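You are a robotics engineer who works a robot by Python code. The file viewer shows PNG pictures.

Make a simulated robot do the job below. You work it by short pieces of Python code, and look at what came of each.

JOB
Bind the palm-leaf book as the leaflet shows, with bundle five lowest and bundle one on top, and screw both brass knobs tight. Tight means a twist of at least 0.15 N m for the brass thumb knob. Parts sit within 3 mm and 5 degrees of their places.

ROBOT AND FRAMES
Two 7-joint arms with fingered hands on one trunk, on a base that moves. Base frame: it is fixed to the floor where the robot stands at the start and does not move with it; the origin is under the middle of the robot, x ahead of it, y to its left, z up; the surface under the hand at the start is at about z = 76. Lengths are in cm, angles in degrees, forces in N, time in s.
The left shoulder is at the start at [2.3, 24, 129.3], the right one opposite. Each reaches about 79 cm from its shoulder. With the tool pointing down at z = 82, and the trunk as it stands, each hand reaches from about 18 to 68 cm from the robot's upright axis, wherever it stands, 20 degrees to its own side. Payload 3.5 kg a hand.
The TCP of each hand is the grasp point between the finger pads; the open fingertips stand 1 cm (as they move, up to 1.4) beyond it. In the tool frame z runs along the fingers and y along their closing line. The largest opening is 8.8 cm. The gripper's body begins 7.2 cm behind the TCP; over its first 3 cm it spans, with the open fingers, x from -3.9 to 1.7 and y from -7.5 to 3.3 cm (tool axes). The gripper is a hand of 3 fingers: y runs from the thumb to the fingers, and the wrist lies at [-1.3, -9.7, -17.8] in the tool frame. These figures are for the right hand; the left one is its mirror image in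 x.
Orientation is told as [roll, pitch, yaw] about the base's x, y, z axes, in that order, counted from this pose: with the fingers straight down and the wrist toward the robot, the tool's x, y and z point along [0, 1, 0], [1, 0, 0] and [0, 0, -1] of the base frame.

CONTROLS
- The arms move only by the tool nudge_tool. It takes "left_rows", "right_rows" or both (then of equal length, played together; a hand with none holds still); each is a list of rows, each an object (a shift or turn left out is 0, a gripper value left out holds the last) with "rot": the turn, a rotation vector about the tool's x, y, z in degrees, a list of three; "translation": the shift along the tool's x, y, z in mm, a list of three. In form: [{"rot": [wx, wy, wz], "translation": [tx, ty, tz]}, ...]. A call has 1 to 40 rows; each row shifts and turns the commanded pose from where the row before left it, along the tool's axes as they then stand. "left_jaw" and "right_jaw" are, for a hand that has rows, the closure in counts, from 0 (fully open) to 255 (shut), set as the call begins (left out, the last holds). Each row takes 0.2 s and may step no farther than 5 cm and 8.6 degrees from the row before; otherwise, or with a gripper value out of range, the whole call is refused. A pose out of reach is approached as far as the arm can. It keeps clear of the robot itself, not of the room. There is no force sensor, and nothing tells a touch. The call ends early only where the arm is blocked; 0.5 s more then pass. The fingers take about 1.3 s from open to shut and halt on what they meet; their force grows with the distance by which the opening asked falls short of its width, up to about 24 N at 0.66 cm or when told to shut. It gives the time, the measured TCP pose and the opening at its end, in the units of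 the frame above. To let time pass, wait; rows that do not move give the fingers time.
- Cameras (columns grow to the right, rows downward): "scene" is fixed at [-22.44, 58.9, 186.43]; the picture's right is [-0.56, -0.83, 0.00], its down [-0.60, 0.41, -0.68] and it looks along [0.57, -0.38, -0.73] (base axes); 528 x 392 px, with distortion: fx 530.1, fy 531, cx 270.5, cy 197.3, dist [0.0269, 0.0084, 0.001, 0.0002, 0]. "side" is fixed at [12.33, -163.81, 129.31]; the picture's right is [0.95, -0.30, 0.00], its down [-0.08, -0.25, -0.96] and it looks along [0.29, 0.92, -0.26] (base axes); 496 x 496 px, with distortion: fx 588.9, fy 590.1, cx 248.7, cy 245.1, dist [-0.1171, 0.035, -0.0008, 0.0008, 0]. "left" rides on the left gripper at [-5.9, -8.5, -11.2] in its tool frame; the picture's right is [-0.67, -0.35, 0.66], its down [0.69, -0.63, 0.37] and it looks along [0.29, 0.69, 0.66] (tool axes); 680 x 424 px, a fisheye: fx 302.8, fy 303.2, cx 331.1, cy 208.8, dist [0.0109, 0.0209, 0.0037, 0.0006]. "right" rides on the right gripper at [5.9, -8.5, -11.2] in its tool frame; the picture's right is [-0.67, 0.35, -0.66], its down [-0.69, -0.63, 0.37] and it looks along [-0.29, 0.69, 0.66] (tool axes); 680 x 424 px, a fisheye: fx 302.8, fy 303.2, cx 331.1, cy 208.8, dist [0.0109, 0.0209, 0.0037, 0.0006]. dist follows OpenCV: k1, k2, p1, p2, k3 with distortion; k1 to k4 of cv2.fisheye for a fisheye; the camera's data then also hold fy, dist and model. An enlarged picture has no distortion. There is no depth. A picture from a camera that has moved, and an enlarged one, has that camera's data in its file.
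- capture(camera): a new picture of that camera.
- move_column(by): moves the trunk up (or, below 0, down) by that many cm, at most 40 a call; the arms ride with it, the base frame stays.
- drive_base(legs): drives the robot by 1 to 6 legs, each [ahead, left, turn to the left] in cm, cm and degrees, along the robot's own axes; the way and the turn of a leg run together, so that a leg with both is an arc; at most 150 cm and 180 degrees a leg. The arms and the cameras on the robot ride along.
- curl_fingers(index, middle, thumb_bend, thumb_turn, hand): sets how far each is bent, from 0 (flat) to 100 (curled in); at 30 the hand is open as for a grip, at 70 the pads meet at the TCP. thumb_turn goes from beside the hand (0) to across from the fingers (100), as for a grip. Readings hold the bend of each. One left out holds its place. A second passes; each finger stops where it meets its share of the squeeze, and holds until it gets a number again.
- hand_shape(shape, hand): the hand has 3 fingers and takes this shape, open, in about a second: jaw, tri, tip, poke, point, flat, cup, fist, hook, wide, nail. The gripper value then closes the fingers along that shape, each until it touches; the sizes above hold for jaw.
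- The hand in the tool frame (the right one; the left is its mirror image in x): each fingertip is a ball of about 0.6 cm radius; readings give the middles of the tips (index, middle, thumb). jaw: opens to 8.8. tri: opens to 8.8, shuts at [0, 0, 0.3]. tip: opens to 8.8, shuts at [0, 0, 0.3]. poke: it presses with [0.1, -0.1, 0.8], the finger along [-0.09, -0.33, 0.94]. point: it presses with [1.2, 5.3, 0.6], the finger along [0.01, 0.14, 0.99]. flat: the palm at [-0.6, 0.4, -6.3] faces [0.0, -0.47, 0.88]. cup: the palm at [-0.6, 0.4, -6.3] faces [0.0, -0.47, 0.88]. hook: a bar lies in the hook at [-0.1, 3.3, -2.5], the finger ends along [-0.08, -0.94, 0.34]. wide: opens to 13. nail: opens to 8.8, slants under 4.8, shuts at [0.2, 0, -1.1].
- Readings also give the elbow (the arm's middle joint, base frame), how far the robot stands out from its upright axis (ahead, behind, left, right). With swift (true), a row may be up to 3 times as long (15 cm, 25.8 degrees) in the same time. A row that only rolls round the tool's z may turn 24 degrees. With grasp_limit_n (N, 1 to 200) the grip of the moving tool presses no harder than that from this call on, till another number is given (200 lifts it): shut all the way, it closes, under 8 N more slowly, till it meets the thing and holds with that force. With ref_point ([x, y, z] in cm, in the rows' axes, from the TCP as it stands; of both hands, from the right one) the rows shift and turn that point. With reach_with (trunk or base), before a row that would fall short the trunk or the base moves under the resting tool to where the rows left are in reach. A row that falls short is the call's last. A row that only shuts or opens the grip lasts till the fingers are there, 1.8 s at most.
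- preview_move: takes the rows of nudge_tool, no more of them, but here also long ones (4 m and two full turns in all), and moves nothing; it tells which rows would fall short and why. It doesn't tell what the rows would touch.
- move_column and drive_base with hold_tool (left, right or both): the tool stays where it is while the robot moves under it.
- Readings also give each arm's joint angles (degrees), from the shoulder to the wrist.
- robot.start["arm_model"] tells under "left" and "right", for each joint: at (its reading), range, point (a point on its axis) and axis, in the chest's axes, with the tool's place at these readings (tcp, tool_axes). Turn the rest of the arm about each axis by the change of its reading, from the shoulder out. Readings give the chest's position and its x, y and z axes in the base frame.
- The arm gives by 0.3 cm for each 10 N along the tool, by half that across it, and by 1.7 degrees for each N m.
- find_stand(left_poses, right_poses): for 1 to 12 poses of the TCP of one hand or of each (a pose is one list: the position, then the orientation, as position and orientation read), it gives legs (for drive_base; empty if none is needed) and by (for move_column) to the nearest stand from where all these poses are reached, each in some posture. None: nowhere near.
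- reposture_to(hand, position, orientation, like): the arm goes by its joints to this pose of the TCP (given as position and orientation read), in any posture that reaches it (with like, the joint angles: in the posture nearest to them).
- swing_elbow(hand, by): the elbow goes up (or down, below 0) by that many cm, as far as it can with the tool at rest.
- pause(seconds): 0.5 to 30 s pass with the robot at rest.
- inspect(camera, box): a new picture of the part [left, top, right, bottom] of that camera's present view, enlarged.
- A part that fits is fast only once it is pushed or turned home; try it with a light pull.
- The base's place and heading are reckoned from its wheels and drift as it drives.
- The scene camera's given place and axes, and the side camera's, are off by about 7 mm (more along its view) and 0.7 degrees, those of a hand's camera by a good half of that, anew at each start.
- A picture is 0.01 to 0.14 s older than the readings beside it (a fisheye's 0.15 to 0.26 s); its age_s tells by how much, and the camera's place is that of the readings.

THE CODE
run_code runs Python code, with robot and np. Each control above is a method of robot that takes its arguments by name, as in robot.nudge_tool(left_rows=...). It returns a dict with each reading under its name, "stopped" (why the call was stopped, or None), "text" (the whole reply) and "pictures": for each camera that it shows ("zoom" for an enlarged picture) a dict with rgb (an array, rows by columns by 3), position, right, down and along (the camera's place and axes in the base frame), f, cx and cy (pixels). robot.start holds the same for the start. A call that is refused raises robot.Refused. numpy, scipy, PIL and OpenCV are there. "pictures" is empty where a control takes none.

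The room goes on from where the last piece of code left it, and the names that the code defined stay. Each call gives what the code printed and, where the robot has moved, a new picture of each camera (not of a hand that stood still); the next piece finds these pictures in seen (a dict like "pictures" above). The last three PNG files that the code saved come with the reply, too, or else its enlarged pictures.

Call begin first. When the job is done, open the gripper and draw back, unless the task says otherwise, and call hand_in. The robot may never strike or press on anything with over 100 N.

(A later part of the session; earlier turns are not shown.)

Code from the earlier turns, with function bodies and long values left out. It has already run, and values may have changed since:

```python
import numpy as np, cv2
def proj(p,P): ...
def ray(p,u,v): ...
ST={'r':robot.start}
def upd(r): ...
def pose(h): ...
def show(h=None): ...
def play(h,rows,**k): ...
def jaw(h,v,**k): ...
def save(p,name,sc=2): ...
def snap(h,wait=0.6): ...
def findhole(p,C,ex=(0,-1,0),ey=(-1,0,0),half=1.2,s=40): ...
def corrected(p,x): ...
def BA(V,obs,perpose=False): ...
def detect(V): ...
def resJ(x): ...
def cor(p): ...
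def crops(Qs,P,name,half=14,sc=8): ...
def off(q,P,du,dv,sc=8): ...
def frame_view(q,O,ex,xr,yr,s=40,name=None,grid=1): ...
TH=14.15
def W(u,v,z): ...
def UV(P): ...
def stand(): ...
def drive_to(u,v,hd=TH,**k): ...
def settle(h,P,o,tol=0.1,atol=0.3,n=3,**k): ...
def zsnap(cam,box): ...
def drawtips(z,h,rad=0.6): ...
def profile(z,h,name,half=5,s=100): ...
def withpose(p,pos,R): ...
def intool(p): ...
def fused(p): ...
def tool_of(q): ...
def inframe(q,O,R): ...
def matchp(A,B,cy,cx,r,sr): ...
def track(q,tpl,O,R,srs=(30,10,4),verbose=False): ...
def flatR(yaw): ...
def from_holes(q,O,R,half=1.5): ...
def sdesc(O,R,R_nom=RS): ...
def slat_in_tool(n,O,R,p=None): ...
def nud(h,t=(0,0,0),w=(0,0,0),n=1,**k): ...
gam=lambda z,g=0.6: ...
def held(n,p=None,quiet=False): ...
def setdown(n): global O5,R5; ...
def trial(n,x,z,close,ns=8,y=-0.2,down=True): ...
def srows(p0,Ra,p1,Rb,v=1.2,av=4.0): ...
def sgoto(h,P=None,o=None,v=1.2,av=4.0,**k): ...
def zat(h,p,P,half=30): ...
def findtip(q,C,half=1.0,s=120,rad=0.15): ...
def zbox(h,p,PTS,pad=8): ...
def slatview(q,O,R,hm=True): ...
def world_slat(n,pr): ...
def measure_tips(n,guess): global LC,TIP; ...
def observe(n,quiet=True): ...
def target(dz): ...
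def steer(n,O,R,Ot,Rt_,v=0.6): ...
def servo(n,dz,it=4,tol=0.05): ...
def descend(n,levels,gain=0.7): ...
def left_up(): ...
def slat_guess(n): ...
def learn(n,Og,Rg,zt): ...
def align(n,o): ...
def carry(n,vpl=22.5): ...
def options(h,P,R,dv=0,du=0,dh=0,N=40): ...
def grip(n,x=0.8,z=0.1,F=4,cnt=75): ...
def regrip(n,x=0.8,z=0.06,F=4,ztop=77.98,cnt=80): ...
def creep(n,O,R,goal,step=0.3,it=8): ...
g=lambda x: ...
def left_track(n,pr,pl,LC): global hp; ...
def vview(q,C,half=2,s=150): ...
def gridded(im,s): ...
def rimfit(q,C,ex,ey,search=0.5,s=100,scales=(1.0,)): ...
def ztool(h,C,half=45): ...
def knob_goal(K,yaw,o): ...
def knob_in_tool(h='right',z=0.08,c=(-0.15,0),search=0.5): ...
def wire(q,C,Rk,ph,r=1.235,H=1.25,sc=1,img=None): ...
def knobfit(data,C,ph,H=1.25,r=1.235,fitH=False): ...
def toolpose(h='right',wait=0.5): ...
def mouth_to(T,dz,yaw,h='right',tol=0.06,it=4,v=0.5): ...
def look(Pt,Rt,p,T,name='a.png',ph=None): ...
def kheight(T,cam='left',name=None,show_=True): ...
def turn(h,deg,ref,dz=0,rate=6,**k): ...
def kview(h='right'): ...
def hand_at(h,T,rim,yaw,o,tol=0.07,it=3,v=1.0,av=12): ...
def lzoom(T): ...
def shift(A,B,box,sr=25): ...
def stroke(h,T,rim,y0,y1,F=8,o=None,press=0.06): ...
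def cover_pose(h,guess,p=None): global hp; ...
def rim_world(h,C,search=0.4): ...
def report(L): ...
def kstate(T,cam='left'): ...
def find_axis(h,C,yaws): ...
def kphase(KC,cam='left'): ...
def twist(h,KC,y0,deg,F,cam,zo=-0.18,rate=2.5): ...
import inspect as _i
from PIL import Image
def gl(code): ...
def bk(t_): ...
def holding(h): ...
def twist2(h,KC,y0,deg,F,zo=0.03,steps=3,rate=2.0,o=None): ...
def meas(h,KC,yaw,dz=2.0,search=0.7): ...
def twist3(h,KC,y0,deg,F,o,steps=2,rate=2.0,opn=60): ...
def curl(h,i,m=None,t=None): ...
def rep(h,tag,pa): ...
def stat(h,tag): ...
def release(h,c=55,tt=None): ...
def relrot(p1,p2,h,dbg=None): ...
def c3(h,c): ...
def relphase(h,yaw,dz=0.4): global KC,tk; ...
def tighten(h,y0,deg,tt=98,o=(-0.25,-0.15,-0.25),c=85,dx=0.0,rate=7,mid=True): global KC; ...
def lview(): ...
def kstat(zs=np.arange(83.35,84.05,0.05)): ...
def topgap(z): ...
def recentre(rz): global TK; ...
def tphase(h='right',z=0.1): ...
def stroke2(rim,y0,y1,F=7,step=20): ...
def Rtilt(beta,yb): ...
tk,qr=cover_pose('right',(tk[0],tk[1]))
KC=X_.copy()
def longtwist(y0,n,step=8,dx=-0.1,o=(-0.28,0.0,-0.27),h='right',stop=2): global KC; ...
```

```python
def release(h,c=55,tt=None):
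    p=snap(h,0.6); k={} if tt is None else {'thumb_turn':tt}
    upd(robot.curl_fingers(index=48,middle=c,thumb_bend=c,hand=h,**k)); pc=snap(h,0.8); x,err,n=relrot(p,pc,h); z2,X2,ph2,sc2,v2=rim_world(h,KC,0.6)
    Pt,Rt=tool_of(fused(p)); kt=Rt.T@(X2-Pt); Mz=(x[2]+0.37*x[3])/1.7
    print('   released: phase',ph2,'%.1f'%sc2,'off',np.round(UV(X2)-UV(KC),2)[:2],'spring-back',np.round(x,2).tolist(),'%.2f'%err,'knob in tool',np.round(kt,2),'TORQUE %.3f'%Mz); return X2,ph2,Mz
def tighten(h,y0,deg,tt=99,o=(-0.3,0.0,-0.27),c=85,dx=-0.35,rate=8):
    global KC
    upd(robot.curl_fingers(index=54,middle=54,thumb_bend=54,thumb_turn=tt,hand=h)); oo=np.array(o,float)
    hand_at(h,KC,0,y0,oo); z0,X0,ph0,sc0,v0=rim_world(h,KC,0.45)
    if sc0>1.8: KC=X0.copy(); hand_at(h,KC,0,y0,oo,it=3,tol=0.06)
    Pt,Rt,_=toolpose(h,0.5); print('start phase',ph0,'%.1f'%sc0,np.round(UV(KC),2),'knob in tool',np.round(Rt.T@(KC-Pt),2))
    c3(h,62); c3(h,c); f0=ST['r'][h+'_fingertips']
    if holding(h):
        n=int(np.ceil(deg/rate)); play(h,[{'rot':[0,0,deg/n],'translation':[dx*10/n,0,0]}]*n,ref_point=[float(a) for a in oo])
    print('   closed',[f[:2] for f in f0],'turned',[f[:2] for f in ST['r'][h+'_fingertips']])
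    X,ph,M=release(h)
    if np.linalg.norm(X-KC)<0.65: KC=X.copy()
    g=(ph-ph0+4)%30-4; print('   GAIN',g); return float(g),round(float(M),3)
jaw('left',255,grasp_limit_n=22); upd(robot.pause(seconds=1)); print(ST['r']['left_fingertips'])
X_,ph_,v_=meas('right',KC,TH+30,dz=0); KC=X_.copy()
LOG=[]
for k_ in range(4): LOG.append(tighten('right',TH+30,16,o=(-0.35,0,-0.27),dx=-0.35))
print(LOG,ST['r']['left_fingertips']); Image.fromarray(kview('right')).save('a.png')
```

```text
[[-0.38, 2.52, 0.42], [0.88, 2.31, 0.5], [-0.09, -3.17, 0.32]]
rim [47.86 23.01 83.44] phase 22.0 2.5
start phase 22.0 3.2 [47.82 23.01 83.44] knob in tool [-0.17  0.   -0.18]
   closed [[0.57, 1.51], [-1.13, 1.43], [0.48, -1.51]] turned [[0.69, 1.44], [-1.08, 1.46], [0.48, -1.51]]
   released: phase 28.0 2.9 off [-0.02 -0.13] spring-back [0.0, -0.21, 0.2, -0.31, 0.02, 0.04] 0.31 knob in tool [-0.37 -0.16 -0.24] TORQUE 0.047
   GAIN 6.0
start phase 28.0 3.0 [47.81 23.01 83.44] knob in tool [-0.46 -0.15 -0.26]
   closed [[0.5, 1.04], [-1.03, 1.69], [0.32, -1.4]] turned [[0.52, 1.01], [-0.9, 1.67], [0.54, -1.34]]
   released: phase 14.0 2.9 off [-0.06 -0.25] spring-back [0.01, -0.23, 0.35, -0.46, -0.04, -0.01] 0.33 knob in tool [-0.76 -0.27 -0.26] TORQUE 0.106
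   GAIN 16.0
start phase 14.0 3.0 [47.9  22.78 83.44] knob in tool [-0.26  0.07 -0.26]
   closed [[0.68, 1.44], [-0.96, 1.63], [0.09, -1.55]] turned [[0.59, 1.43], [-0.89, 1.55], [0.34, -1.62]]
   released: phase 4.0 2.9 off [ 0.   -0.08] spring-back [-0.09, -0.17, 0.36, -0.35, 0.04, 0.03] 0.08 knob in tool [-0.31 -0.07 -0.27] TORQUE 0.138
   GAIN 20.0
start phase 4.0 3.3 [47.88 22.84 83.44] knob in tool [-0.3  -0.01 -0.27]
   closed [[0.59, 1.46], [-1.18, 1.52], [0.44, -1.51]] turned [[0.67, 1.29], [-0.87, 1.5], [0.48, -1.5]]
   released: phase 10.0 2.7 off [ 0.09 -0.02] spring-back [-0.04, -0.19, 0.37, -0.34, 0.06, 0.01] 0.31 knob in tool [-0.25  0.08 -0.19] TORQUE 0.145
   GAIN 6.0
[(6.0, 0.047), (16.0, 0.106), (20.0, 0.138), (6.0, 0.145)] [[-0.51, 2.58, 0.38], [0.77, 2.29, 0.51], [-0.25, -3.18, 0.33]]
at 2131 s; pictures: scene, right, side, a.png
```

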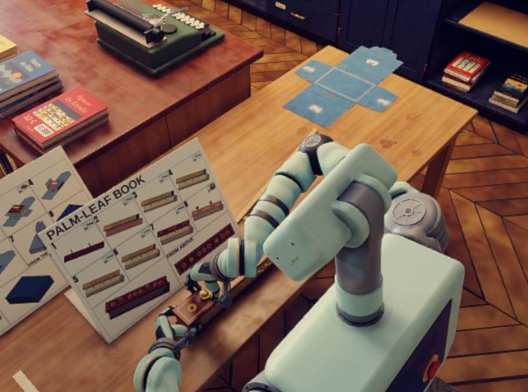

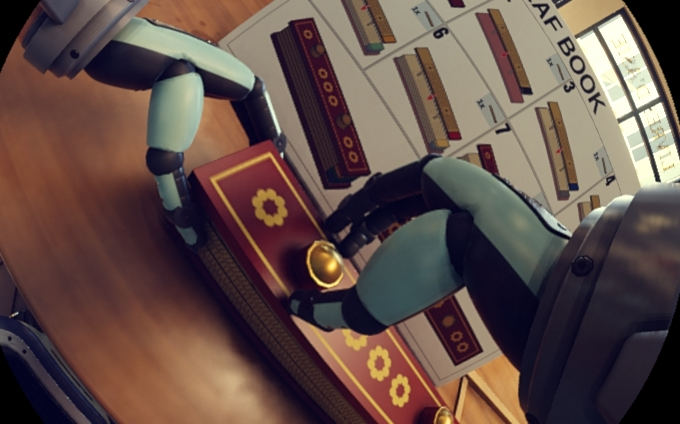

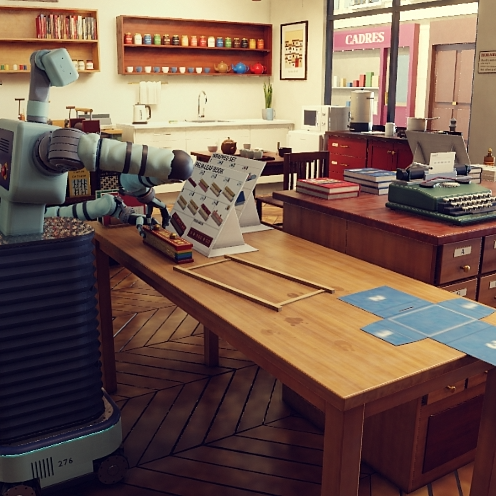

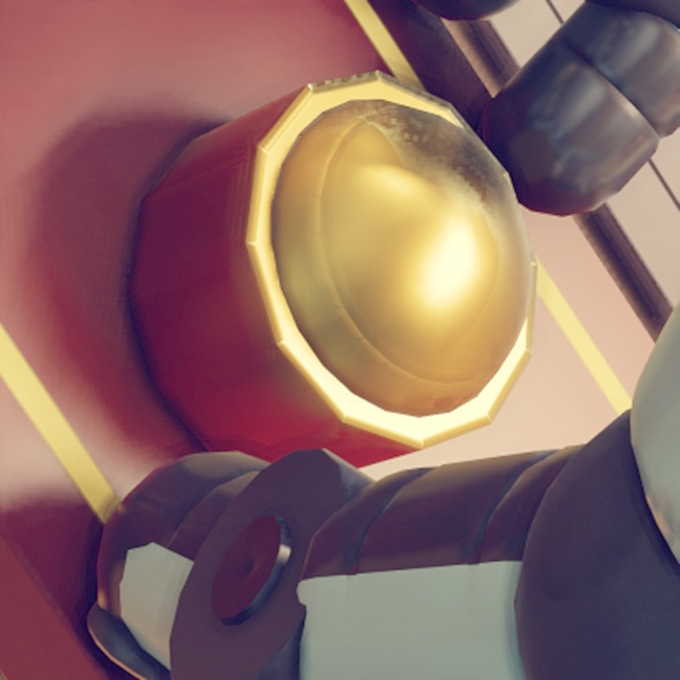

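```python
p=snap('right',0.5); q=fused(p); dW=ray(q,640,135); print(UV(dW),dW); PW=q['position']+dW*400
zw=zat('right',p,PW,28); Image.fromarray(zw['rgb']).save('b.png')
def farshift(z1,z2,D=400):
    g1,g2=[cv2.cvtColor(z['rgb'],cv2.COLOR_RGB2GRAY) for z in (z1,z2)]
    a=cv2.goodFeaturesToTrack(g1,200,0.03,12); b,st,_=cv2.calcOpticalFlowPyrLK(g1,g2,a,None,winSize=(31,31),maxLevel=4,criteria=(3,50,0.001))
    a=a[st[:,0]==1,0];b=b[st[:,0]==1,0]
    da=np.array([ray(z1,u,v) for u,v in a]); db=np.array([ray(z1,u,v) for u,v in b])
    az=np.degrees(np.arctan2(db[:,1],db[:,0])-np.arctan2(da[:,1],da[:,0])); el=np.degrees(np.arcsin(db[:,2])-np.arcsin(da[:,2]))
    return np.median(az),np.percentile(az,75)-np.percentile(az,25),np.median(el),np.degrees(np.arcsin(da[:,2].mean())),np.degrees(np.arctan2(da[:,1].mean(),da[:,0].mean()))
PAIRS=[]
def release(h,c=55,tt=None):
    p=snap(h,0.6); uvw=proj(fused(p),[PW])[0]; box=[uvw[0]-28,uvw[1]-28,uvw[0]+28,uvw[1]+28]; okb=box[2]<680 and box[1]>0
    z1=zsnap(h,box) if okb else None
    upd(robot.curl_fingers(index=48,middle=c,thumb_bend=c,hand=h)); pc=snap(h,0.8); z2_=zsnap(h,box) if okb else None
    x,err,n=relrot(p,pc,h); z2,X2,ph2,sc2,v2=rim_world(h,KC,0.6); PAIRS.append((p,pc,z1,z2_))
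    Pt,Rt=tool_of(fused(p)); kt=Rt.T@(X2-Pt); Mz=(x[2]+0.37*x[3])/1.7
    print('   released: phase',ph2,'%.1f'%sc2,'off',np.round(UV(X2)-UV(KC),2)[:2],'spring-back',np.round(x,2).tolist(),'%.2f'%err,'knob in tool',np.round(kt,2),'TORQUE %.3f'%Mz,'far',np.round(farshift(z1,z2_),3) if okb else None); return X2,ph2,Mz
LOG=[]
for y_ in (36,32,40,34): LOG.append(tighten('right',TH+y_,16,o=(-0.33,0,-0.27),dx=-0.38,tt=100))
print(LOG,ST['r']['left_fingertips']); Image.fromarray(kview('right')).save('a.png')
```

```text
[ 0.89 -0.37  0.26] [ 0.96 -0.14  0.26]
start phase 8.0 2.8 [47.86 22.85 83.44] knob in tool [-0.23 -0.02 -0.32]
   closed [[0.78, 1.54], [-0.83, 1.34], [-0.07, -1.66]] turned [[0.74, 1.51], [-0.89, 1.32], [-0.25, -1.76]]
   released: phase 14.0 2.8 off [0.06 0.03] spring-back [-0.02, -0.03, 0.13, -0.06, 0.06, 0.08] 0.05 knob in tool [ 0.11 -0.03 -0.22] TORQUE 0.062 far None
   GAIN 6.0
start phase 14.0 3.0 [47.84 22.82 83.44] knob in tool [-0.27 -0.03 -0.22]
   closed [[0.74, 1.66], [-0.93, 1.48], [0.01, -1.59]] turned [[0.72, 1.47], [-0.82, 1.54], [-0.38, -1.64]]
   released: phase 16.0 2.9 off [-0.    0.07] spring-back [-0.02, -0.04, 0.1, -0.03, 0.01, 0.05] 0.06 knob in tool [ 0.09 -0.1  -0.2 ] TORQUE 0.051 far [ 0.13  0.   -0.03 16.86 -6.72]
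   GAIN 2.0
start phase 16.0 2.9 [47.92 22.97 83.44] knob in tool [-0.38 -0.01 -0.26]
   closed [[0.64, 1.28], [-0.85, 1.52], [0.01, -1.71]] turned [[0.66, 1.27], [-1.0, 1.56], [-0.22, -1.63]]
   released: phase 28.0 2.9 off [-0.01 -0.13] spring-back [-0.18, -0.23, 0.4, -0.35, 0.06, 0.04] 0.07 knob in tool [-0.41 -0.18 -0.3 ] TORQUE 0.157 far None
   GAIN 12.0
start phase 28.0 3.0 [47.84 22.84 83.44] knob in tool [-0.22 -0.04 -0.31]
   closed [[0.63, 1.35], [-0.85, 1.63], [-0.12, -1.59]] turned [[0.61, 1.19], [-0.94, 1.73], [-0.06, -1.72]]
   released: phase 6.0 2.9 off [0.03 0.01] spring-back [-0.14, -0.17, 0.37, -0.32, 0.05, 0.04] 0.21 knob in tool [-0.53 -0.03 -0.28] TORQUE 0.150 far None
   GAIN 8.0
[(6.0, 0.062), (2.0, 0.051), (12.0, 0.157), (8.0, 0.15)] [[-0.51, 2.58, 0.38], [0.77, 2.26, 0.53], [-0.23, -3.18, 0.31]]
at 2186 s; pictures: scene, right, side, b.png, a.png
```

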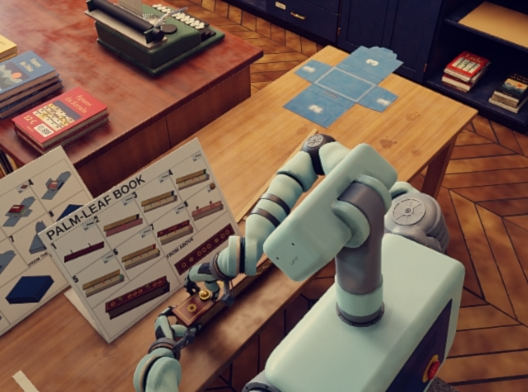

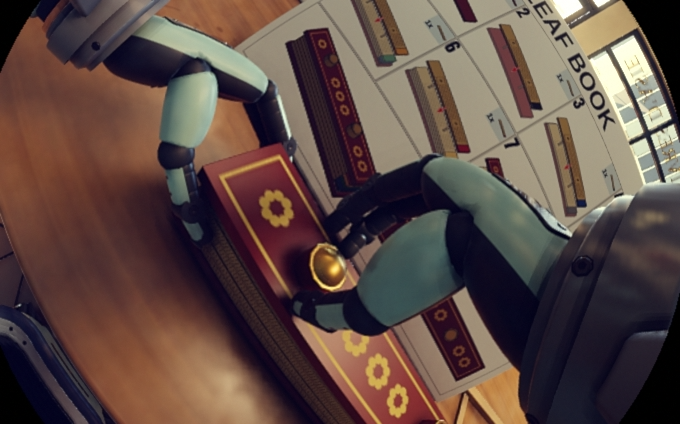

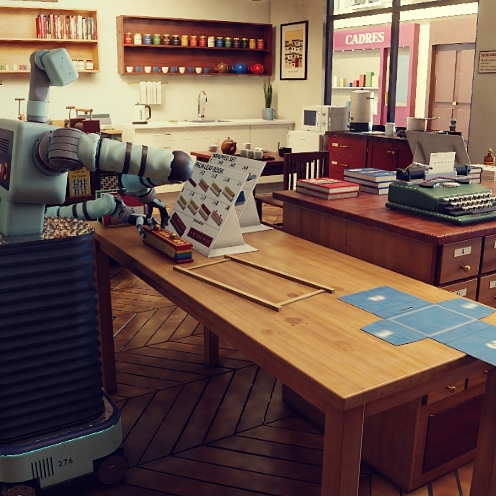

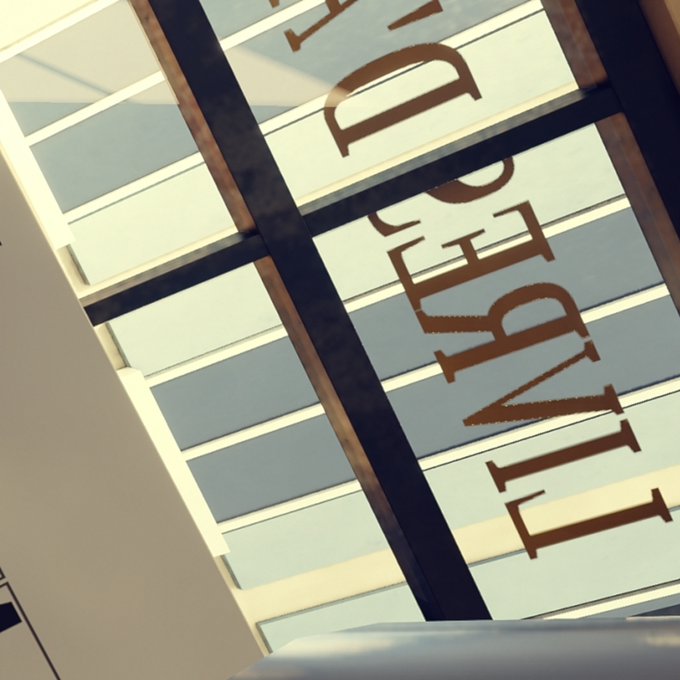

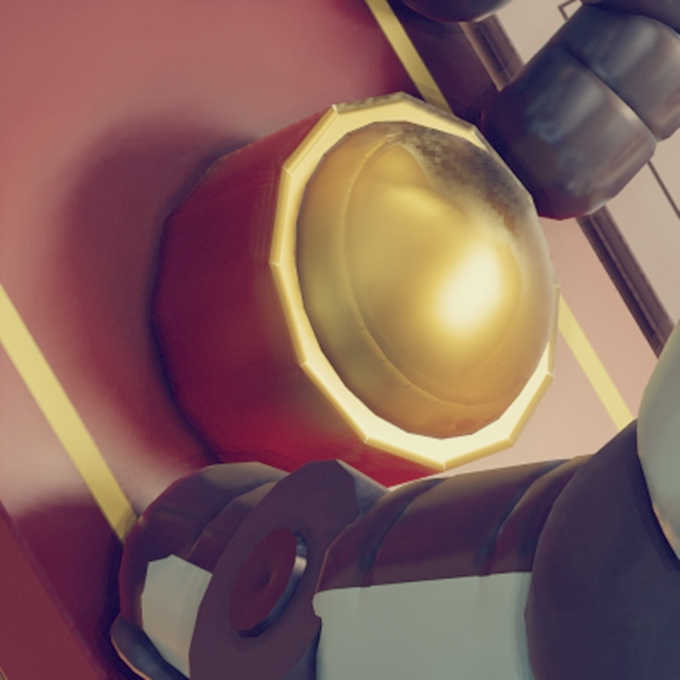

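```python
src=_i.getsource(release).replace("uvw=proj(fused(p),[PW])[0];","uvw=proj(fused(p),[PW])[0]; uvw[0]=min(uvw[0],645);"); exec(src)
LOG=[]
for y_ in (36,30,33,38): LOG.append(tighten('right',TH+y_,16,o=(-0.46,0,-0.27),dx=-0.4,tt=100))
print(LOG,ST['r']['left_fingertips']); Image.fromarray(kview('right')).save('a.png')
```

```text
start phase 6.0 3.1 [47.85 22.88 83.44] knob in tool [-0.44  0.04 -0.28]
   closed [[0.6, 1.42], [-1.06, 1.57], [0.2, -1.48]] turned [[0.57, 1.37], [-1.06, 1.57], [-0.07, -1.55]]
   released: phase 10.0 2.8 off [ 0.   -0.04] spring-back [-0.21, -0.23, 0.51, -0.4, 0.08, 0.05] 0.17 knob in tool [-0.42 -0.03 -0.25] TORQUE 0.210 far [ 0.5   0.03 -0.26 16.06 -5.15]
   GAIN 4.0
start phase 10.0 3.0 [47.85 22.84 83.44] knob in tool [-0.44  0.03 -0.27]
   closed [[0.6, 1.42], [-1.02, 1.57], [0.28, -1.62]] turned [[0.59, 1.25], [-1.0, 1.74], [-0.08, -1.52]]
   released: phase 14.0 3.0 off [-0.04 -0.06] spring-back [-0.15, -0.18, 0.38, -0.34, 0.04, 0.04] 0.13 knob in tool [-0.48  0.02 -0.33] TORQUE 0.150 far [ 0.4   0.02 -0.2  16.9  -7.18]
   GAIN 4.0
start phase 14.0 3.1 [47.9  22.74 83.44] knob in tool [-0.33  0.02 -0.24]
   closed [[0.61, 1.45], [-1.0, 1.41], [0.29, -1.63]] turned [[0.78, 1.23], [-1.03, 1.48], [0.05, -1.67]]
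   released: phase 14.0 2.8 off [0.01 0.02] spring-back [-0.12, -0.17, 0.28, -0.31, 0.07, -0.03] 0.16 knob in tool [-0.3   0.03 -0.16] TORQUE 0.096 far [ 0.27  0.01 -0.17 16.53 -6.38]
   GAIN 0.0
start phase 14.0 3.1 [47.86 22.82 83.44] knob in tool [-0.42 -0.02 -0.25]
   closed [[0.65, 1.35], [-1.06, 1.52], [0.16, -1.55]] turned [[0.63, 1.13], [-0.98, 1.59], [-0.02, -1.5]]
   released: phase 16.0 2.9 off [-0.04  0.  ] spring-back [-0.16, -0.22, 0.33, -0.33, 0.06, 0.06] 0.15 knob in tool [-0.45 -0.03 -0.24] TORQUE 0.120 far [ 0.28  0.02 -0.21 15.5  -3.84]
   GAIN 2.0
[(4.0, 0.21), (4.0, 0.15), (0.0, 0.096), (2.0, 0.12)] [[-0.51, 2.58, 0.38], [0.62, 2.36, 0.56], [-0.23, -3.18, 0.31]]
at 2233 s; pictures: scene, right, side, a.png
```

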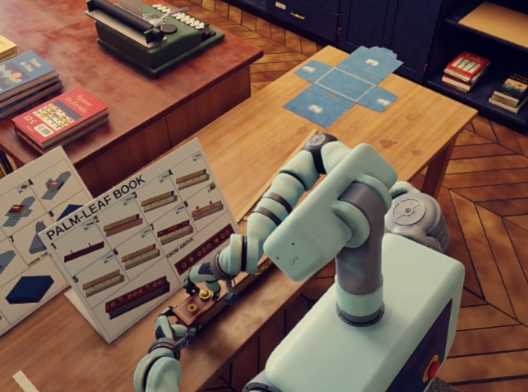

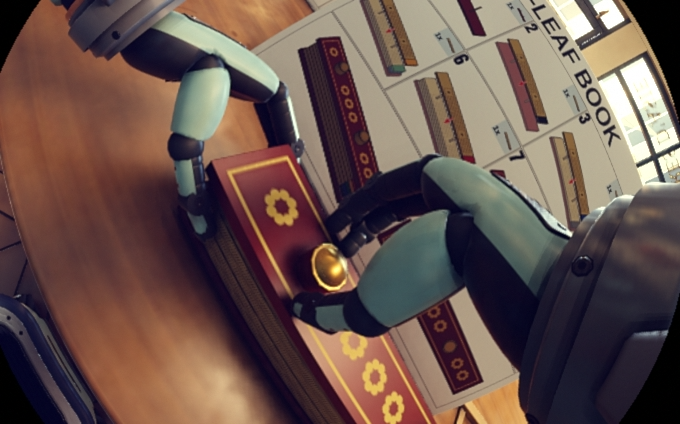

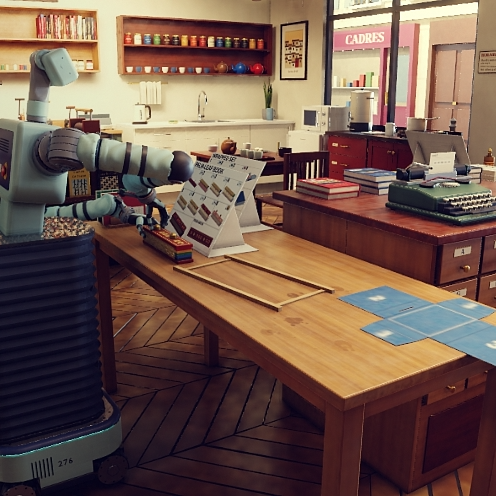

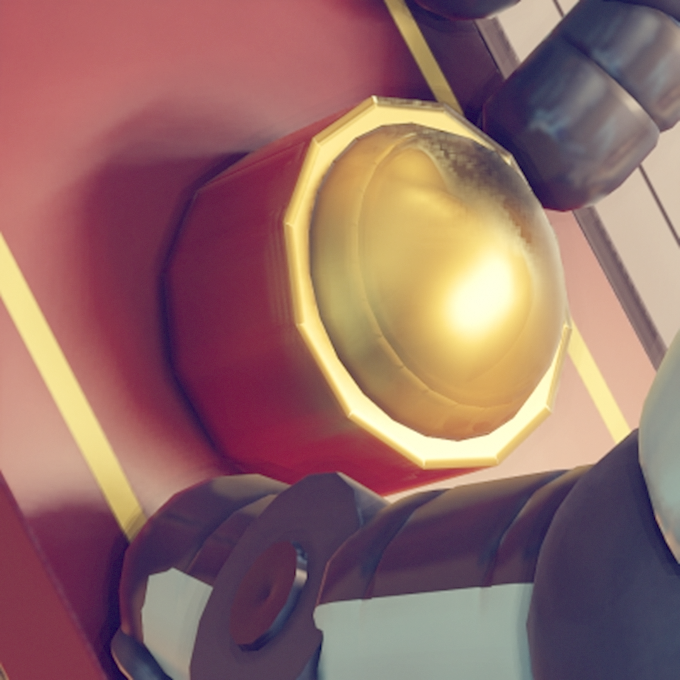

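```python
LOG=[]
for y_,ox_,dx_ in ((36,-0.5,-0.5),(42,-0.45,-0.5),(32,-0.55,-0.5)): LOG.append(tighten('right',TH+y_,17,o=(ox_,0.05,-0.27),dx=dx_,tt=100,rate=8.5))
print(LOG,ST['r']['left_fingertips'])
upd(robot.curl_fingers(index=45,middle=45,thumb_bend=45,hand='right')); rA_=relphase('right',TH+30)
Image.fromarray(kview('right')).save('a.png')
```

```text
start phase 14.0 2.9 [47.89 22.77 83.44] knob in tool [-0.52  0.1  -0.24]
   closed [[0.74, 1.38], [-1.02, 1.59], [0.37, -1.51]] turned [[0.73, 1.29], [-0.85, 1.72], [0.12, -1.35]]
   released: phase 16.0 2.8 off [-0.02 -0.11] spring-back [-0.46, 0.07, 0.62, -0.43, 0.06, -0.03] 0.10 knob in tool [-0.47  0.06 -0.31] TORQUE 0.273 far [ 0.77  0.05 -0.28 16.34 -5.64]
   GAIN 2.0
start phase 16.0 3.0 [47.83 22.71 83.44] knob in tool [-0.51  0.07 -0.33]
   closed [[0.72, 1.15], [-0.97, 1.8], [0.33, -1.29]] turned [[0.57, 0.85], [-1.02, 1.89], [0.08, -1.28]]
   released: phase 16.0 3.0 off [0.12 0.08] spring-back [-0.11, -0.44, 0.95, -0.64, 0.07, 0.05] 0.10 knob in tool [-0.7   0.18 -0.36] TORQUE 0.419 far [ 0.9   0.31 -0.31 13.61 -1.25]
   GAIN 0.0
start phase 16.0 2.8 [47.75 22.71 83.44] knob in tool [-0.46  0.13 -0.19]
   closed [[0.77, 1.52], [-0.99, 1.72], [0.27, -1.28]] turned [[0.75, 1.5], [-0.84, 1.91], [0.06, -1.39]]
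   released: phase 18.0 3.0 off [0.09 0.03] spring-back [-0.07, -0.19, 0.35, -0.38, 0.11, 0.04] 0.42 knob in tool [-0.43  0.25 -0.13] TORQUE 0.126 far [ 0.36  0.01 -0.14 16.87 -6.96]
   GAIN 2.0
[(2.0, 0.273), (0.0, 0.419), (2.0, 0.126)] [[-0.65, 2.58, 0.38], [0.65, 2.13, 0.52], [-0.2, -3.24, 0.32]]
rim [47.9  22.69 83.44] phase 18.0 2.7
   book (array([47.59, 15.59, 82.23]), np.float64(-2.77)) phase rel. to book 15.2
at 2276 s; pictures: scene, right, side, a.png
```

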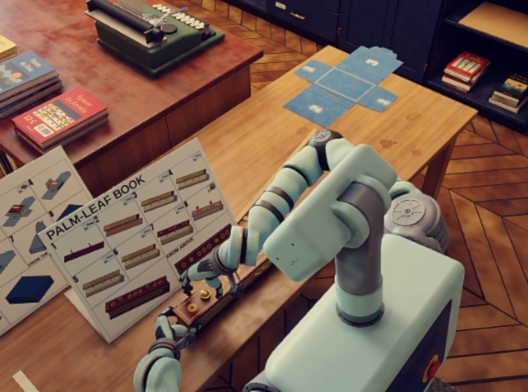

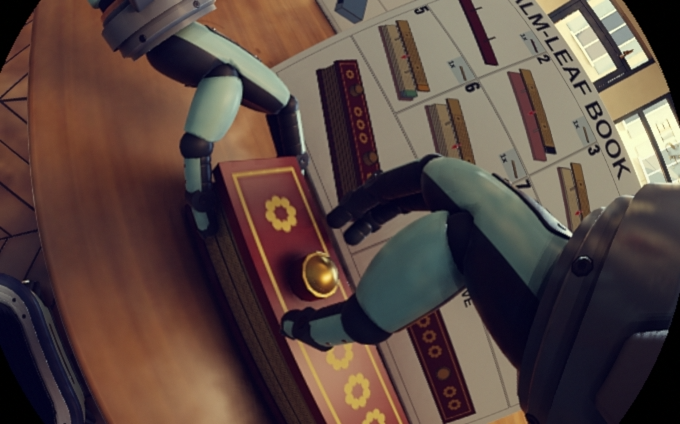

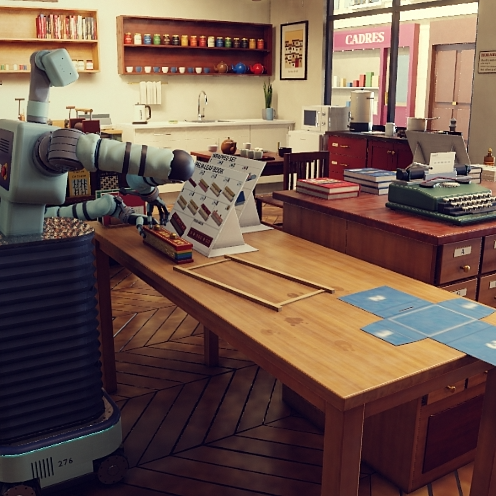

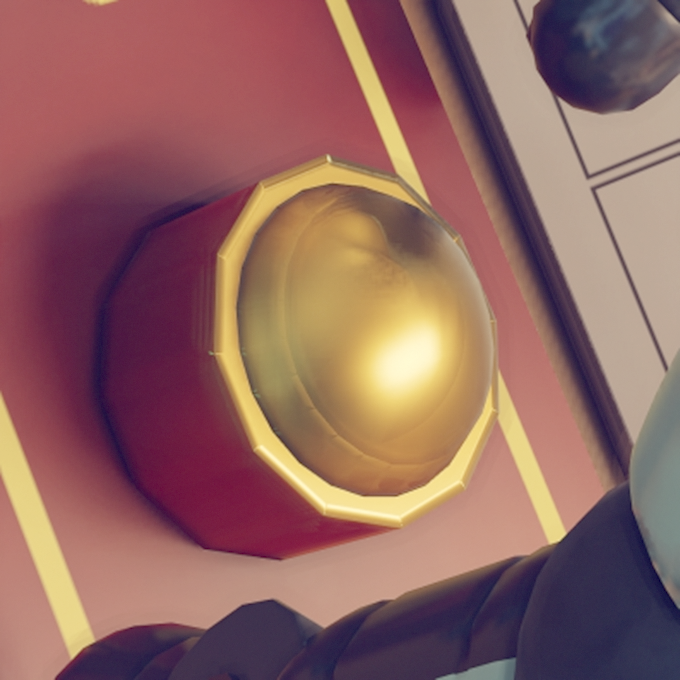

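```python
KA_end=KC.copy()
sgoto('right',pose('right')[0]+[0,0,3.5],None,v=1)
KC=tk[0]+tk[1]@np.array([7.0,0,0]); KC[2]=83.44
sgoto('right',KC+[0,0,3.5],TH+24,v=1.8)
rB_=relphase('right',TH+24); show('right')
LOG=[]
for y_,ox_,dx_ in ((24,-0.46,-0.42),(28,-0.46,-0.42),(20,-0.48,-0.45)): LOG.append(tighten('right',TH+y_,16,o=(ox_,0.03,-0.27),dx=dx_,tt=100,rate=8))
print(LOG,ST['r']['left_fingertips'])
upd(robot.curl_fingers(index=45,middle=45,thumb_bend=45,hand='right')); rB2_=relphase('right',TH+24)
Image.fromarray(kview('right')).save('a.png')
```

```text
rim [47.44  8.76 83.44] phase 10.0 2.7
   book (array([47.72, 15.7 , 82.03]), np.float64(-2.58)) phase rel. to book 7.4
right [43.72, 20.38, 84.03] [0.0, 0.1, 38.4] gap 5.25 q [73.1, 70.8, -84.7, 133.2, 51.5, -66.7, 92.7] elb [36.52, -13.7, 111.86]
start phase 10.0 2.8 [47.32  8.72 83.44] knob in tool [-0.46  0.   -0.23]
   closed [[0.68, 1.54], [-0.94, 1.46], [0.24, -1.6]] turned [[0.61, 1.27], [-0.89, 1.55], [0.29, -1.7]]
   released: phase 10.0 3.0 off [ 0.1  -0.02] spring-back [-0.14, -0.23, 0.32, -0.26, 0.08, 0.02] 0.35 knob in tool [-0.36  0.04 -0.17] TORQUE 0.129 far [ 0.28  0.01 -0.23 16.84 -6.13]
   GAIN 0.0
start phase 12.0 2.9 [47.36  8.67 83.44] knob in tool [-0.44  0.05 -0.31]
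   closed [[0.74, 1.4], [-0.98, 1.64], [0.41, -1.46]] turned [[0.69, 1.28], [-0.98, 1.73], [0.18, -1.38]]
   released: phase 14.0 3.0 off [ 0.11 -0.08] spring-back [-0.04, -0.1, 0.65, -0.48, 0.08, 0.07] 0.15 knob in tool [-0.61  0.06 -0.25] TORQUE 0.278 far [ 0.68  0.02 -0.03 16.74 -6.12]
   GAIN 2.0
start phase 14.0 2.9 [47.38  8.64 83.44] knob in tool [-0.45 -0.02 -0.29]
   closed [[0.56, 1.28], [-0.96, 1.42], [0.41, -1.59]] turned [[0.64, 1.27], [-0.83, 1.53], [0.23, -1.59]]
   released: phase 16.0 2.9 off [-0.09  0.04] spring-back [-0.11, -0.24, 0.32, -0.38, 0.06, 0.03] 0.15 knob in tool [-0.29 -0.06 -0.31] TORQUE 0.107 far [ 0.32  0.01 -0.18 17.01 -6.04]
   GAIN 2.0
[(0.0, 0.129), (2.0, 0.278), (2.0, 0.107)] [[-0.53, 2.59, 0.36], [0.71, 2.2, 0.55], [-0.15, -3.22, 0.34]]
rim [47.41  8.65 83.44] phase 14.0 2.7
   book (array([47.64, 15.57, 82.1 ]), np.float64(-2.68)) phase rel. to book 11.3
at 2323 s; pictures: scene, right, side, a.png
```

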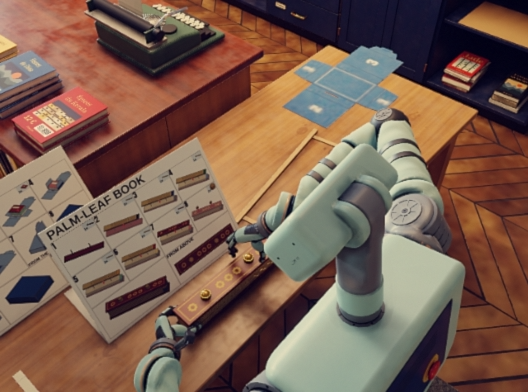

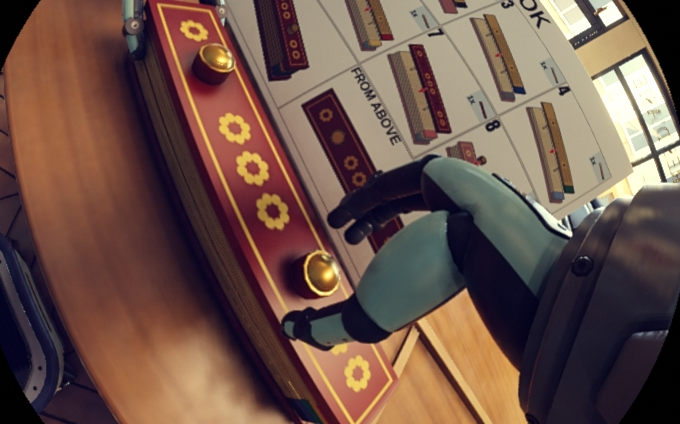

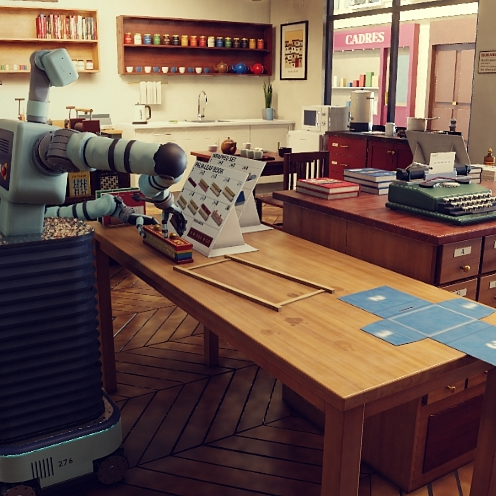

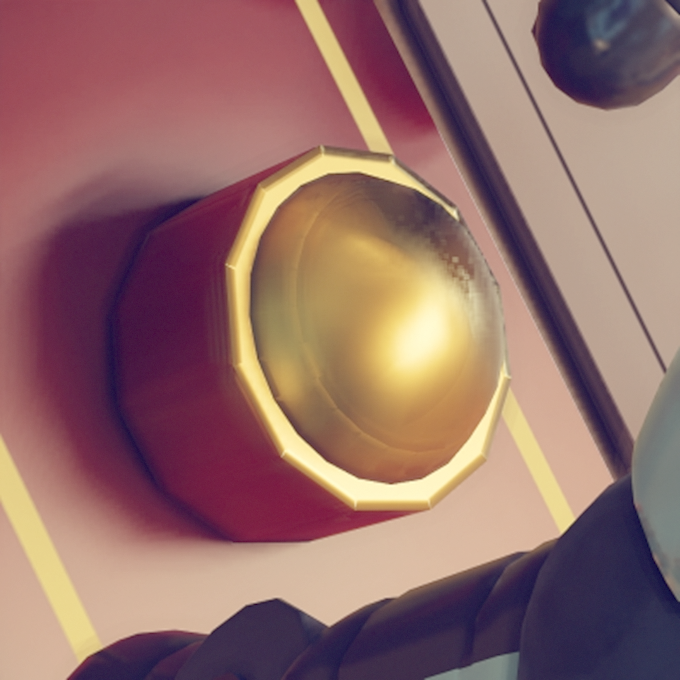

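```python
def tighten2(h,y0,deg,o,dx,n=1):
    global KC
    upd(robot.curl_fingers(index=54,middle=54,thumb_bend=54,thumb_turn=100,hand=h)); oo=np.array(o,float)
    hand_at(h,KC,0,y0,oo); z0,X0,ph0,sc0,v0=rim_world(h,KC,0.45)
    if sc0>1.8: KC=X0.copy(); hand_at(h,KC,0,y0,oo,it=3,tol=0.06)
    Pt,Rt,_=toolpose(h,0.5); print('start phase',ph0,'%.1f'%sc0,np.round(UV(KC),2),'knob in tool',np.round(Rt.T@(KC-Pt),2))
    c3(h,62); c3(h,85); f0=ST['r'][h+'_fingertips']
    if holding(h): play(h,[{'rot':[0,0,deg/n],'translation':[dx*10/n,0,0]}]*n+[{'rot':[0,0,0],'translation':[0,0,0]}],ref_point=[float(a) for a in oo],swift=True)
    print('   closed',[f[:2] for f in f0],'turned',[f[:2] for f in ST['r'][h+'_fingertips']])
    X,ph,M=release(h)
    if np.linalg.norm(X-KC)<0.65: KC=X.copy()
    g=(ph-ph0+4)%30-4; print('   GAIN',g); return float(g),round(float(M),3)
LOG=[]
for y_ in (26,32,21): LOG.append(tighten2('right',TH+y_,15,(-0.48,0.03,-0.27),-0.42))
print(LOG,ST['r']['left_fingertips'])
upd(robot.curl_fingers(index=45,middle=45,thumb_bend=45,hand='right')); rB3_=relphase('right',TH+24)
Image.fromarray(kview('right')).save('a.png')
```

```text
start phase 16.0 2.6 [47.31  8.74 83.44] knob in tool [-0.45  0.05 -0.24]
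   closed [[0.72, 1.18], [-1.04, 1.7], [0.46, -1.41]] turned [[0.81, 1.14], [-1.0, 1.77], [0.24, -1.33]]
   released: phase 20.0 3.0 off [ 0.28 -0.35] spring-back [-0.17, -0.23, 0.38, -0.36, 0.17, 0.04] 0.10 knob in tool [-0.87  0.25 -0.26] TORQUE 0.146 far [ 0.37  0.01 -0.23 16.95 -5.99]
   GAIN 4.0
start phase 20.0 3.1 [47.53  8.53 83.44] knob in tool [-0.46  0.03 -0.29]
   closed [[0.58, 1.15], [-0.98, 1.65], [-0.15, -1.59]] turned [[0.58, 1.15], [-0.9, 1.67], [0.08, -1.56]]
   released: phase 6.0 2.8 off [ 0.05 -0.09] spring-back [-0.09, -0.27, 0.48, -0.5, 0.02, 0.07] 0.17 knob in tool [-0.59 -0.02 -0.22] TORQUE 0.172 far [ 0.49  0.02 -0.19 17.03 -5.68]
   GAIN 16.0
start phase 8.0 2.8 [47.44  8.52 83.44] knob in tool [-0.57  0.07 -0.24]
   closed [[0.71, 1.34], [-0.91, 1.69], [-0.1, -1.56]] turned [[0.67, 1.15], [-0.91, 1.73], [-0.11, -1.64]]
   released: phase 16.0 3.0 off [ 0.05 -0.04] spring-back [-0.09, -0.22, 0.47, -0.44, 0.06, 0.05] 0.14 knob in tool [-0.57  0.09 -0.14] TORQUE 0.179 far [ 0.47  0.01 -0.15 16.82 -6.34]
   GAIN 8.0
[(4.0, 0.146), (16.0, 0.172), (8.0, 0.179)] [[-0.63, 2.58, 0.4], [0.71, 2.2, 0.55], [-0.2, -3.22, 0.3]]
rim [47.49  8.54 83.44] phase 16.0 2.6
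   book (array([47.67, 15.45, 82.1 ]), np.float64(-2.23)) phase rel. to book 13.8
at 2367 s; pictures: scene, side, a.png
```

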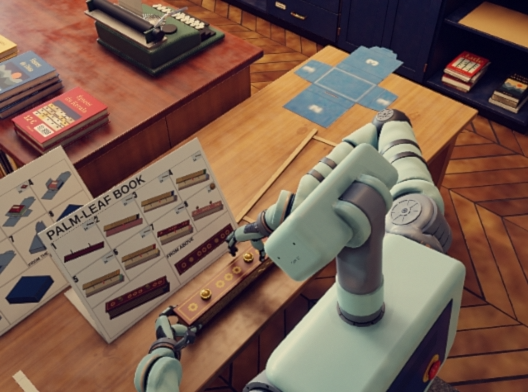

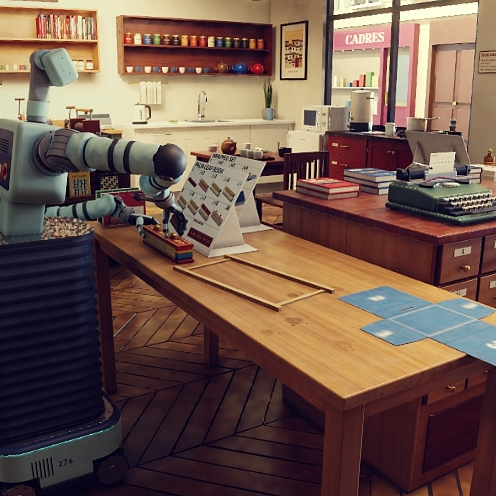

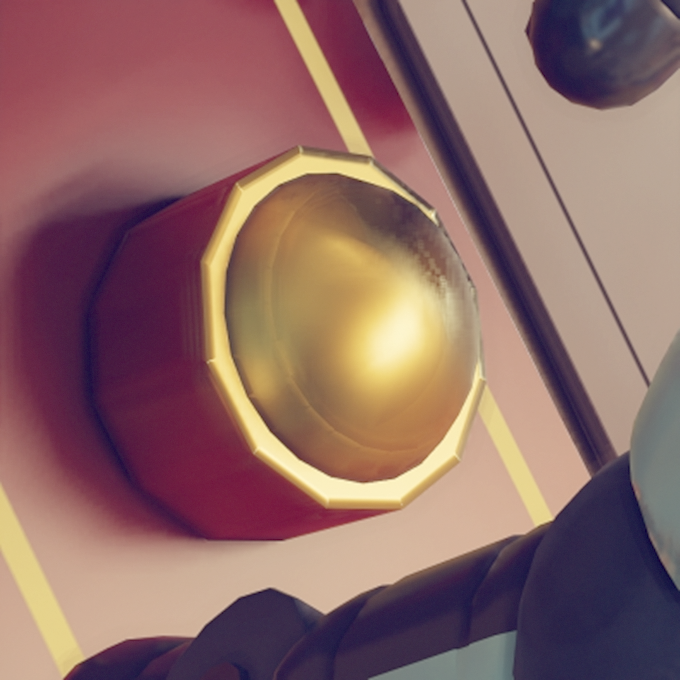

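```python
LOG=[]
for y_ in (30,22,26,33,20): 
    LOG.append(tighten2('right',TH+y_,15,(-0.48,0.03,-0.27),-0.42))
    lf=np.array(ST['r']['left_fingertips'])
    if min(lf[0,1],lf[1,1])-lf[2,1]<5.0: print('left hold changed',lf); break
print(LOG,ST['r']['left_fingertips'])
upd(robot.curl_fingers(index=45,middle=45,thumb_bend=45,hand='right')); rB4_=relphase('right',TH+24)
Image.fromarray(gam(zat('right',snap('right',0),pose('left')[0],60))).save('a.png')
```

```text
start phase 16.0 3.1 [47.55  8.5  83.44] knob in tool [-0.52 -0.01 -0.28]
   closed [[0.48, 1.36], [-0.88, 1.3], [0.28, -1.67]] turned [[0.64, 1.1], [-0.92, 1.49], [0.02, -1.73]]
   released: phase 16.0 2.7 off [-0.02  0.11] spring-back [-0.2, -0.22, 0.42, -0.38, 0.1, 0.07] 0.06 knob in tool [-0.42 -0.12 -0.21] TORQUE 0.168 far [ 0.43  0.02 -0.25 16.9  -5.61]
   GAIN 0.0
start phase 16.0 2.6 [47.44  8.62 83.44] knob in tool [-0.53  0.   -0.26]
   closed [[0.58, 1.22], [-0.9, 1.63], [0.19, -1.57]] turned [[0.68, 1.21], [-0.91, 1.69], [-0.01, -1.63]]
   released: phase 20.0 3.0 off [-0.06 -0.03] spring-back [-0.04, -0.17, 0.45, -0.36, 0.07, -0.0] 0.11 knob in tool [-0.46 -0.02 -0.21] TORQUE 0.187 far [ 0.43  0.01 -0.11 16.76 -6.15]
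   GAIN 4.0
start phase 20.0 3.0 [47.41  8.57 83.44] knob in tool [-0.44 -0.01 -0.28]
   closed [[0.65, 1.47], [-0.95, 1.51], [0.18, -1.64]] turned [[0.65, 1.25], [-0.87, 1.58], [0.02, -1.69]]
   released: phase 20.0 3.0 off [ 0.09 -0.01] spring-back [-0.17, -0.2, 0.23, -0.31, 0.09, 0.0] 0.05 knob in tool [-0.42 -0.09 -0.22] TORQUE 0.066 far [ 0.24  0.01 -0.23 17.05 -6.15]
   GAIN 0.0
start phase 20.0 2.8 [47.43  8.59 83.44] knob in tool [-0.46  0.15 -0.22]
   closed [[0.7, 1.5], [-0.93, 1.82], [0.48, -1.28]] turned [[0.79, 1.36], [-0.75, 1.83], [0.13, -1.29]]
   released: phase 20.0 2.9 off [ 0.2  -0.15] spring-back [-0.1, -0.19, 0.34, -0.4, 0.06, -0.04] 0.11 knob in tool [-0.61  0.17 -0.26] TORQUE 0.111 far [ 0.36  0.02 -0.17 17.01 -5.33]
   GAIN 0.0
start phase 20.0 3.0 [47.51  8.53 83.44] knob in tool [-0.61  0.18 -0.3 ]
   closed [[0.68, 1.26], [-1.02, 1.66], [0.1, -1.47]] turned [[0.72, 1.14], [-0.96, 1.81], [-0.08, -1.45]]
   released: phase 20.0 3.1 off [0.04 0.  ] spring-back [-0.06, -0.23, 0.42, -0.44, 0.09, 0.02] 0.21 knob in tool [-0.6   0.16 -0.28] TORQUE 0.154 far [ 0.42  0.01 -0.14 16.97 -6.3 ]
   GAIN 0.0
[(0.0, 0.168), (4.0, 0.187), (0.0, 0.066), (0.0, 0.111), (0.0, 0.154)] [[-0.73, 2.64, 0.39], [0.71, 2.2, 0.55], [-0.24, -3.23, 0.26]]
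rim [47.54  8.53 83.44] phase 22.0 2.7
   book (array([47.67, 15.45, 82.12]), np.float64(-1.91)) phase rel. to book 20.1
at 2435 s; pictures: scene, side, a.png
```

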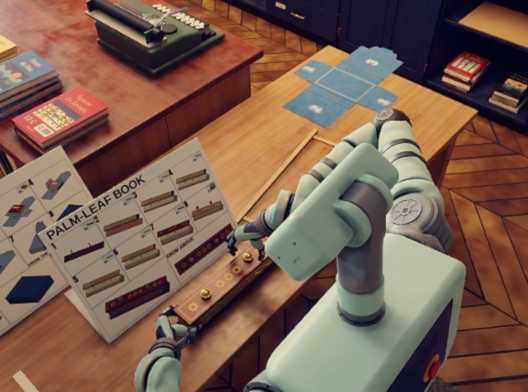

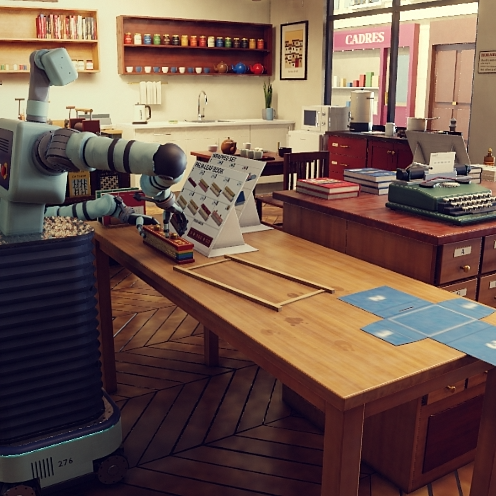

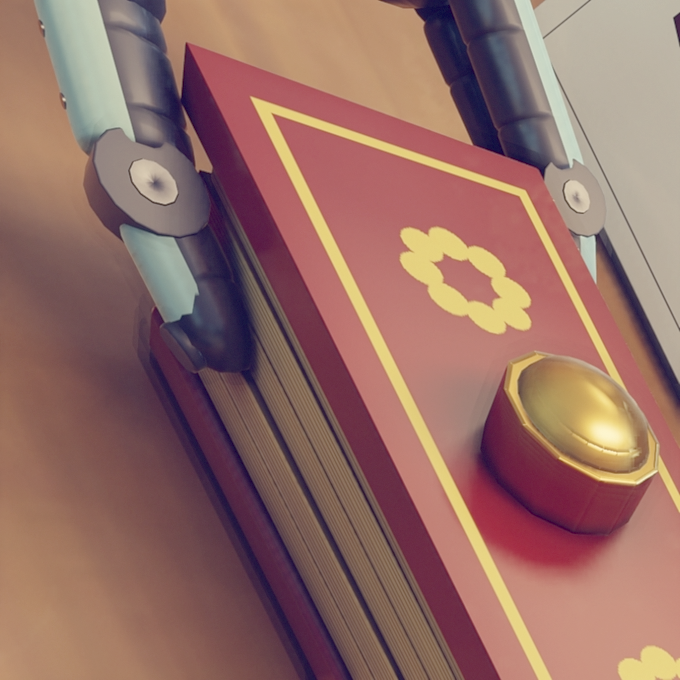

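```python
KB_end=KC.copy()
sgoto('right',pose('right')[0]+[0,0,3.5],None,v=1)
KC=tk[0]+tk[1]@np.array([-7.0,0,0]); KC[2]=83.44
sgoto('right',KC+[0,0,3.5],TH+32,v=1.8)
rA2_=relphase('right',TH+32); LOG=[]
for y_ in (32,38,28,35,30): 
    LOG.append(tighten2('right',TH+y_,15,(-0.48,0.0,-0.27),-0.42))
    lf=np.array(ST['r']['left_fingertips'])
    if min(lf[0,1],lf[1,1])-lf[2,1]<5.0: print('left hold changed',lf); break
print(LOG,ST['r']['left_fingertips'])
upd(robot.curl_fingers(index=45,middle=45,thumb_bend=45,hand='right')); rA3_=relphase('right',TH+32)
Image.fromarray(gam(zat('right',snap('right',0),pose('left')[0],70))).save('a.png')
```

```text
rim [47.91 22.52 83.44] phase 16.0 2.8
   book (array([47.67, 15.43, 82.19]), np.float64(-2.07)) phase rel. to book 13.9
start phase 16.0 3.1 [47.79 22.45 83.44] knob in tool [-0.47  0.06 -0.32]
   closed [[0.7, 1.51], [-0.9, 1.72], [0.2, -1.39]] turned [[0.7, 1.48], [-1.03, 1.78], [0.12, -1.39]]
   released: phase 18.0 3.1 off [0.06 0.07] spring-back [-0.14, -0.24, 0.46, -0.44, 0.06, 0.04] 0.40 knob in tool [-0.49  0.09 -0.33] TORQUE 0.177 far [ 0.46  0.02 -0.21 16.28 -6.54]
   GAIN 2.0
start phase 18.0 3.0 [47.77 22.59 83.44] knob in tool [-0.43  0.11 -0.23]
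   closed [[0.7, 1.31], [-1.01, 1.74], [0.49, -1.34]] turned [[0.67, 1.08], [-0.9, 1.95], [0.31, -1.17]]
   released: phase 18.0 2.8 off [ 0.14 -0.16] spring-back [-0.12, -0.21, 0.55, -0.61, 0.11, -0.06] 0.09 knob in tool [-0.73 -0.08 -0.08] TORQUE 0.193 far [ 0.58  0.03 -0.2  15.08 -2.75]
   GAIN 0.0
start phase 18.0 3.1 [47.93 22.54 83.44] knob in tool [-0.52 -0.08 -0.05]
   closed [[0.62, 1.34], [-0.92, 1.52], [0.29, -1.59]] turned [[0.73, 1.17], [-0.87, 1.51], [0.07, -1.57]]
   released: phase 18.0 2.9 off [-0.1   0.03] spring-back [-0.18, -0.21, 0.31, -0.35, 0.07, 0.01] 0.18 knob in tool [-0.42 -0.03 -0.05] TORQUE 0.106 far [ 0.3   0.01 -0.2  16.79 -7.5 ]
   GAIN 0.0
start phase 18.0 2.8 [47.85 22.52 83.44] knob in tool [-0.45  0.02 -0.26]
   closed [[0.82, 1.28], [-1.07, 1.68], [0.3, -1.28]] turned [[0.72, 1.1], [-0.99, 1.8], [0.17, -1.26]]
   released: phase 22.0 3.0 off [ 0.05 -0.04] spring-back [-0.16, -0.39, 0.57, -0.59, 0.12, 0.02] 0.14 knob in tool [-0.79  0.08 -0.25] TORQUE 0.203 far [ 0.51  0.02 -0.32 15.87 -4.6 ]
   GAIN 4.0
start phase 22.0 3.0 [47.95 22.52 83.44] knob in tool [-0.42 -0.01 -0.27]
   closed [[0.73, 1.44], [-0.94, 1.46], [0.36, -1.5]] turned [[0.77, 1.34], [-0.89, 1.62], [0.21, -1.43]]
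   released: phase 22.0 2.9 off [-0.16 -0.03] spring-back [-0.28, -0.21, 0.17, -0.27, 0.14, -0.04] 0.06 knob in tool [-0.37 -0.03 -0.27] TORQUE 0.040 far [ 0.2   0.01 -0.33 17.02 -6.53]
   GAIN 0.0
[(2.0, 0.177), (0.0, 0.193), (0.0, 0.106), (4.0, 0.203), (0.0, 0.04)] [[-0.59, 2.64, 0.46], [0.67, 2.27, 0.47], [-0.11, -3.21, 0.36]]
rim [47.95 22.4  83.44] phase 22.0 2.8
   book (array([47.71, 15.31, 82.2 ]), np.float64(-2.16)) phase rel. to book 19.8
at 2512 s; pictures: scene, right, side, a.png
```

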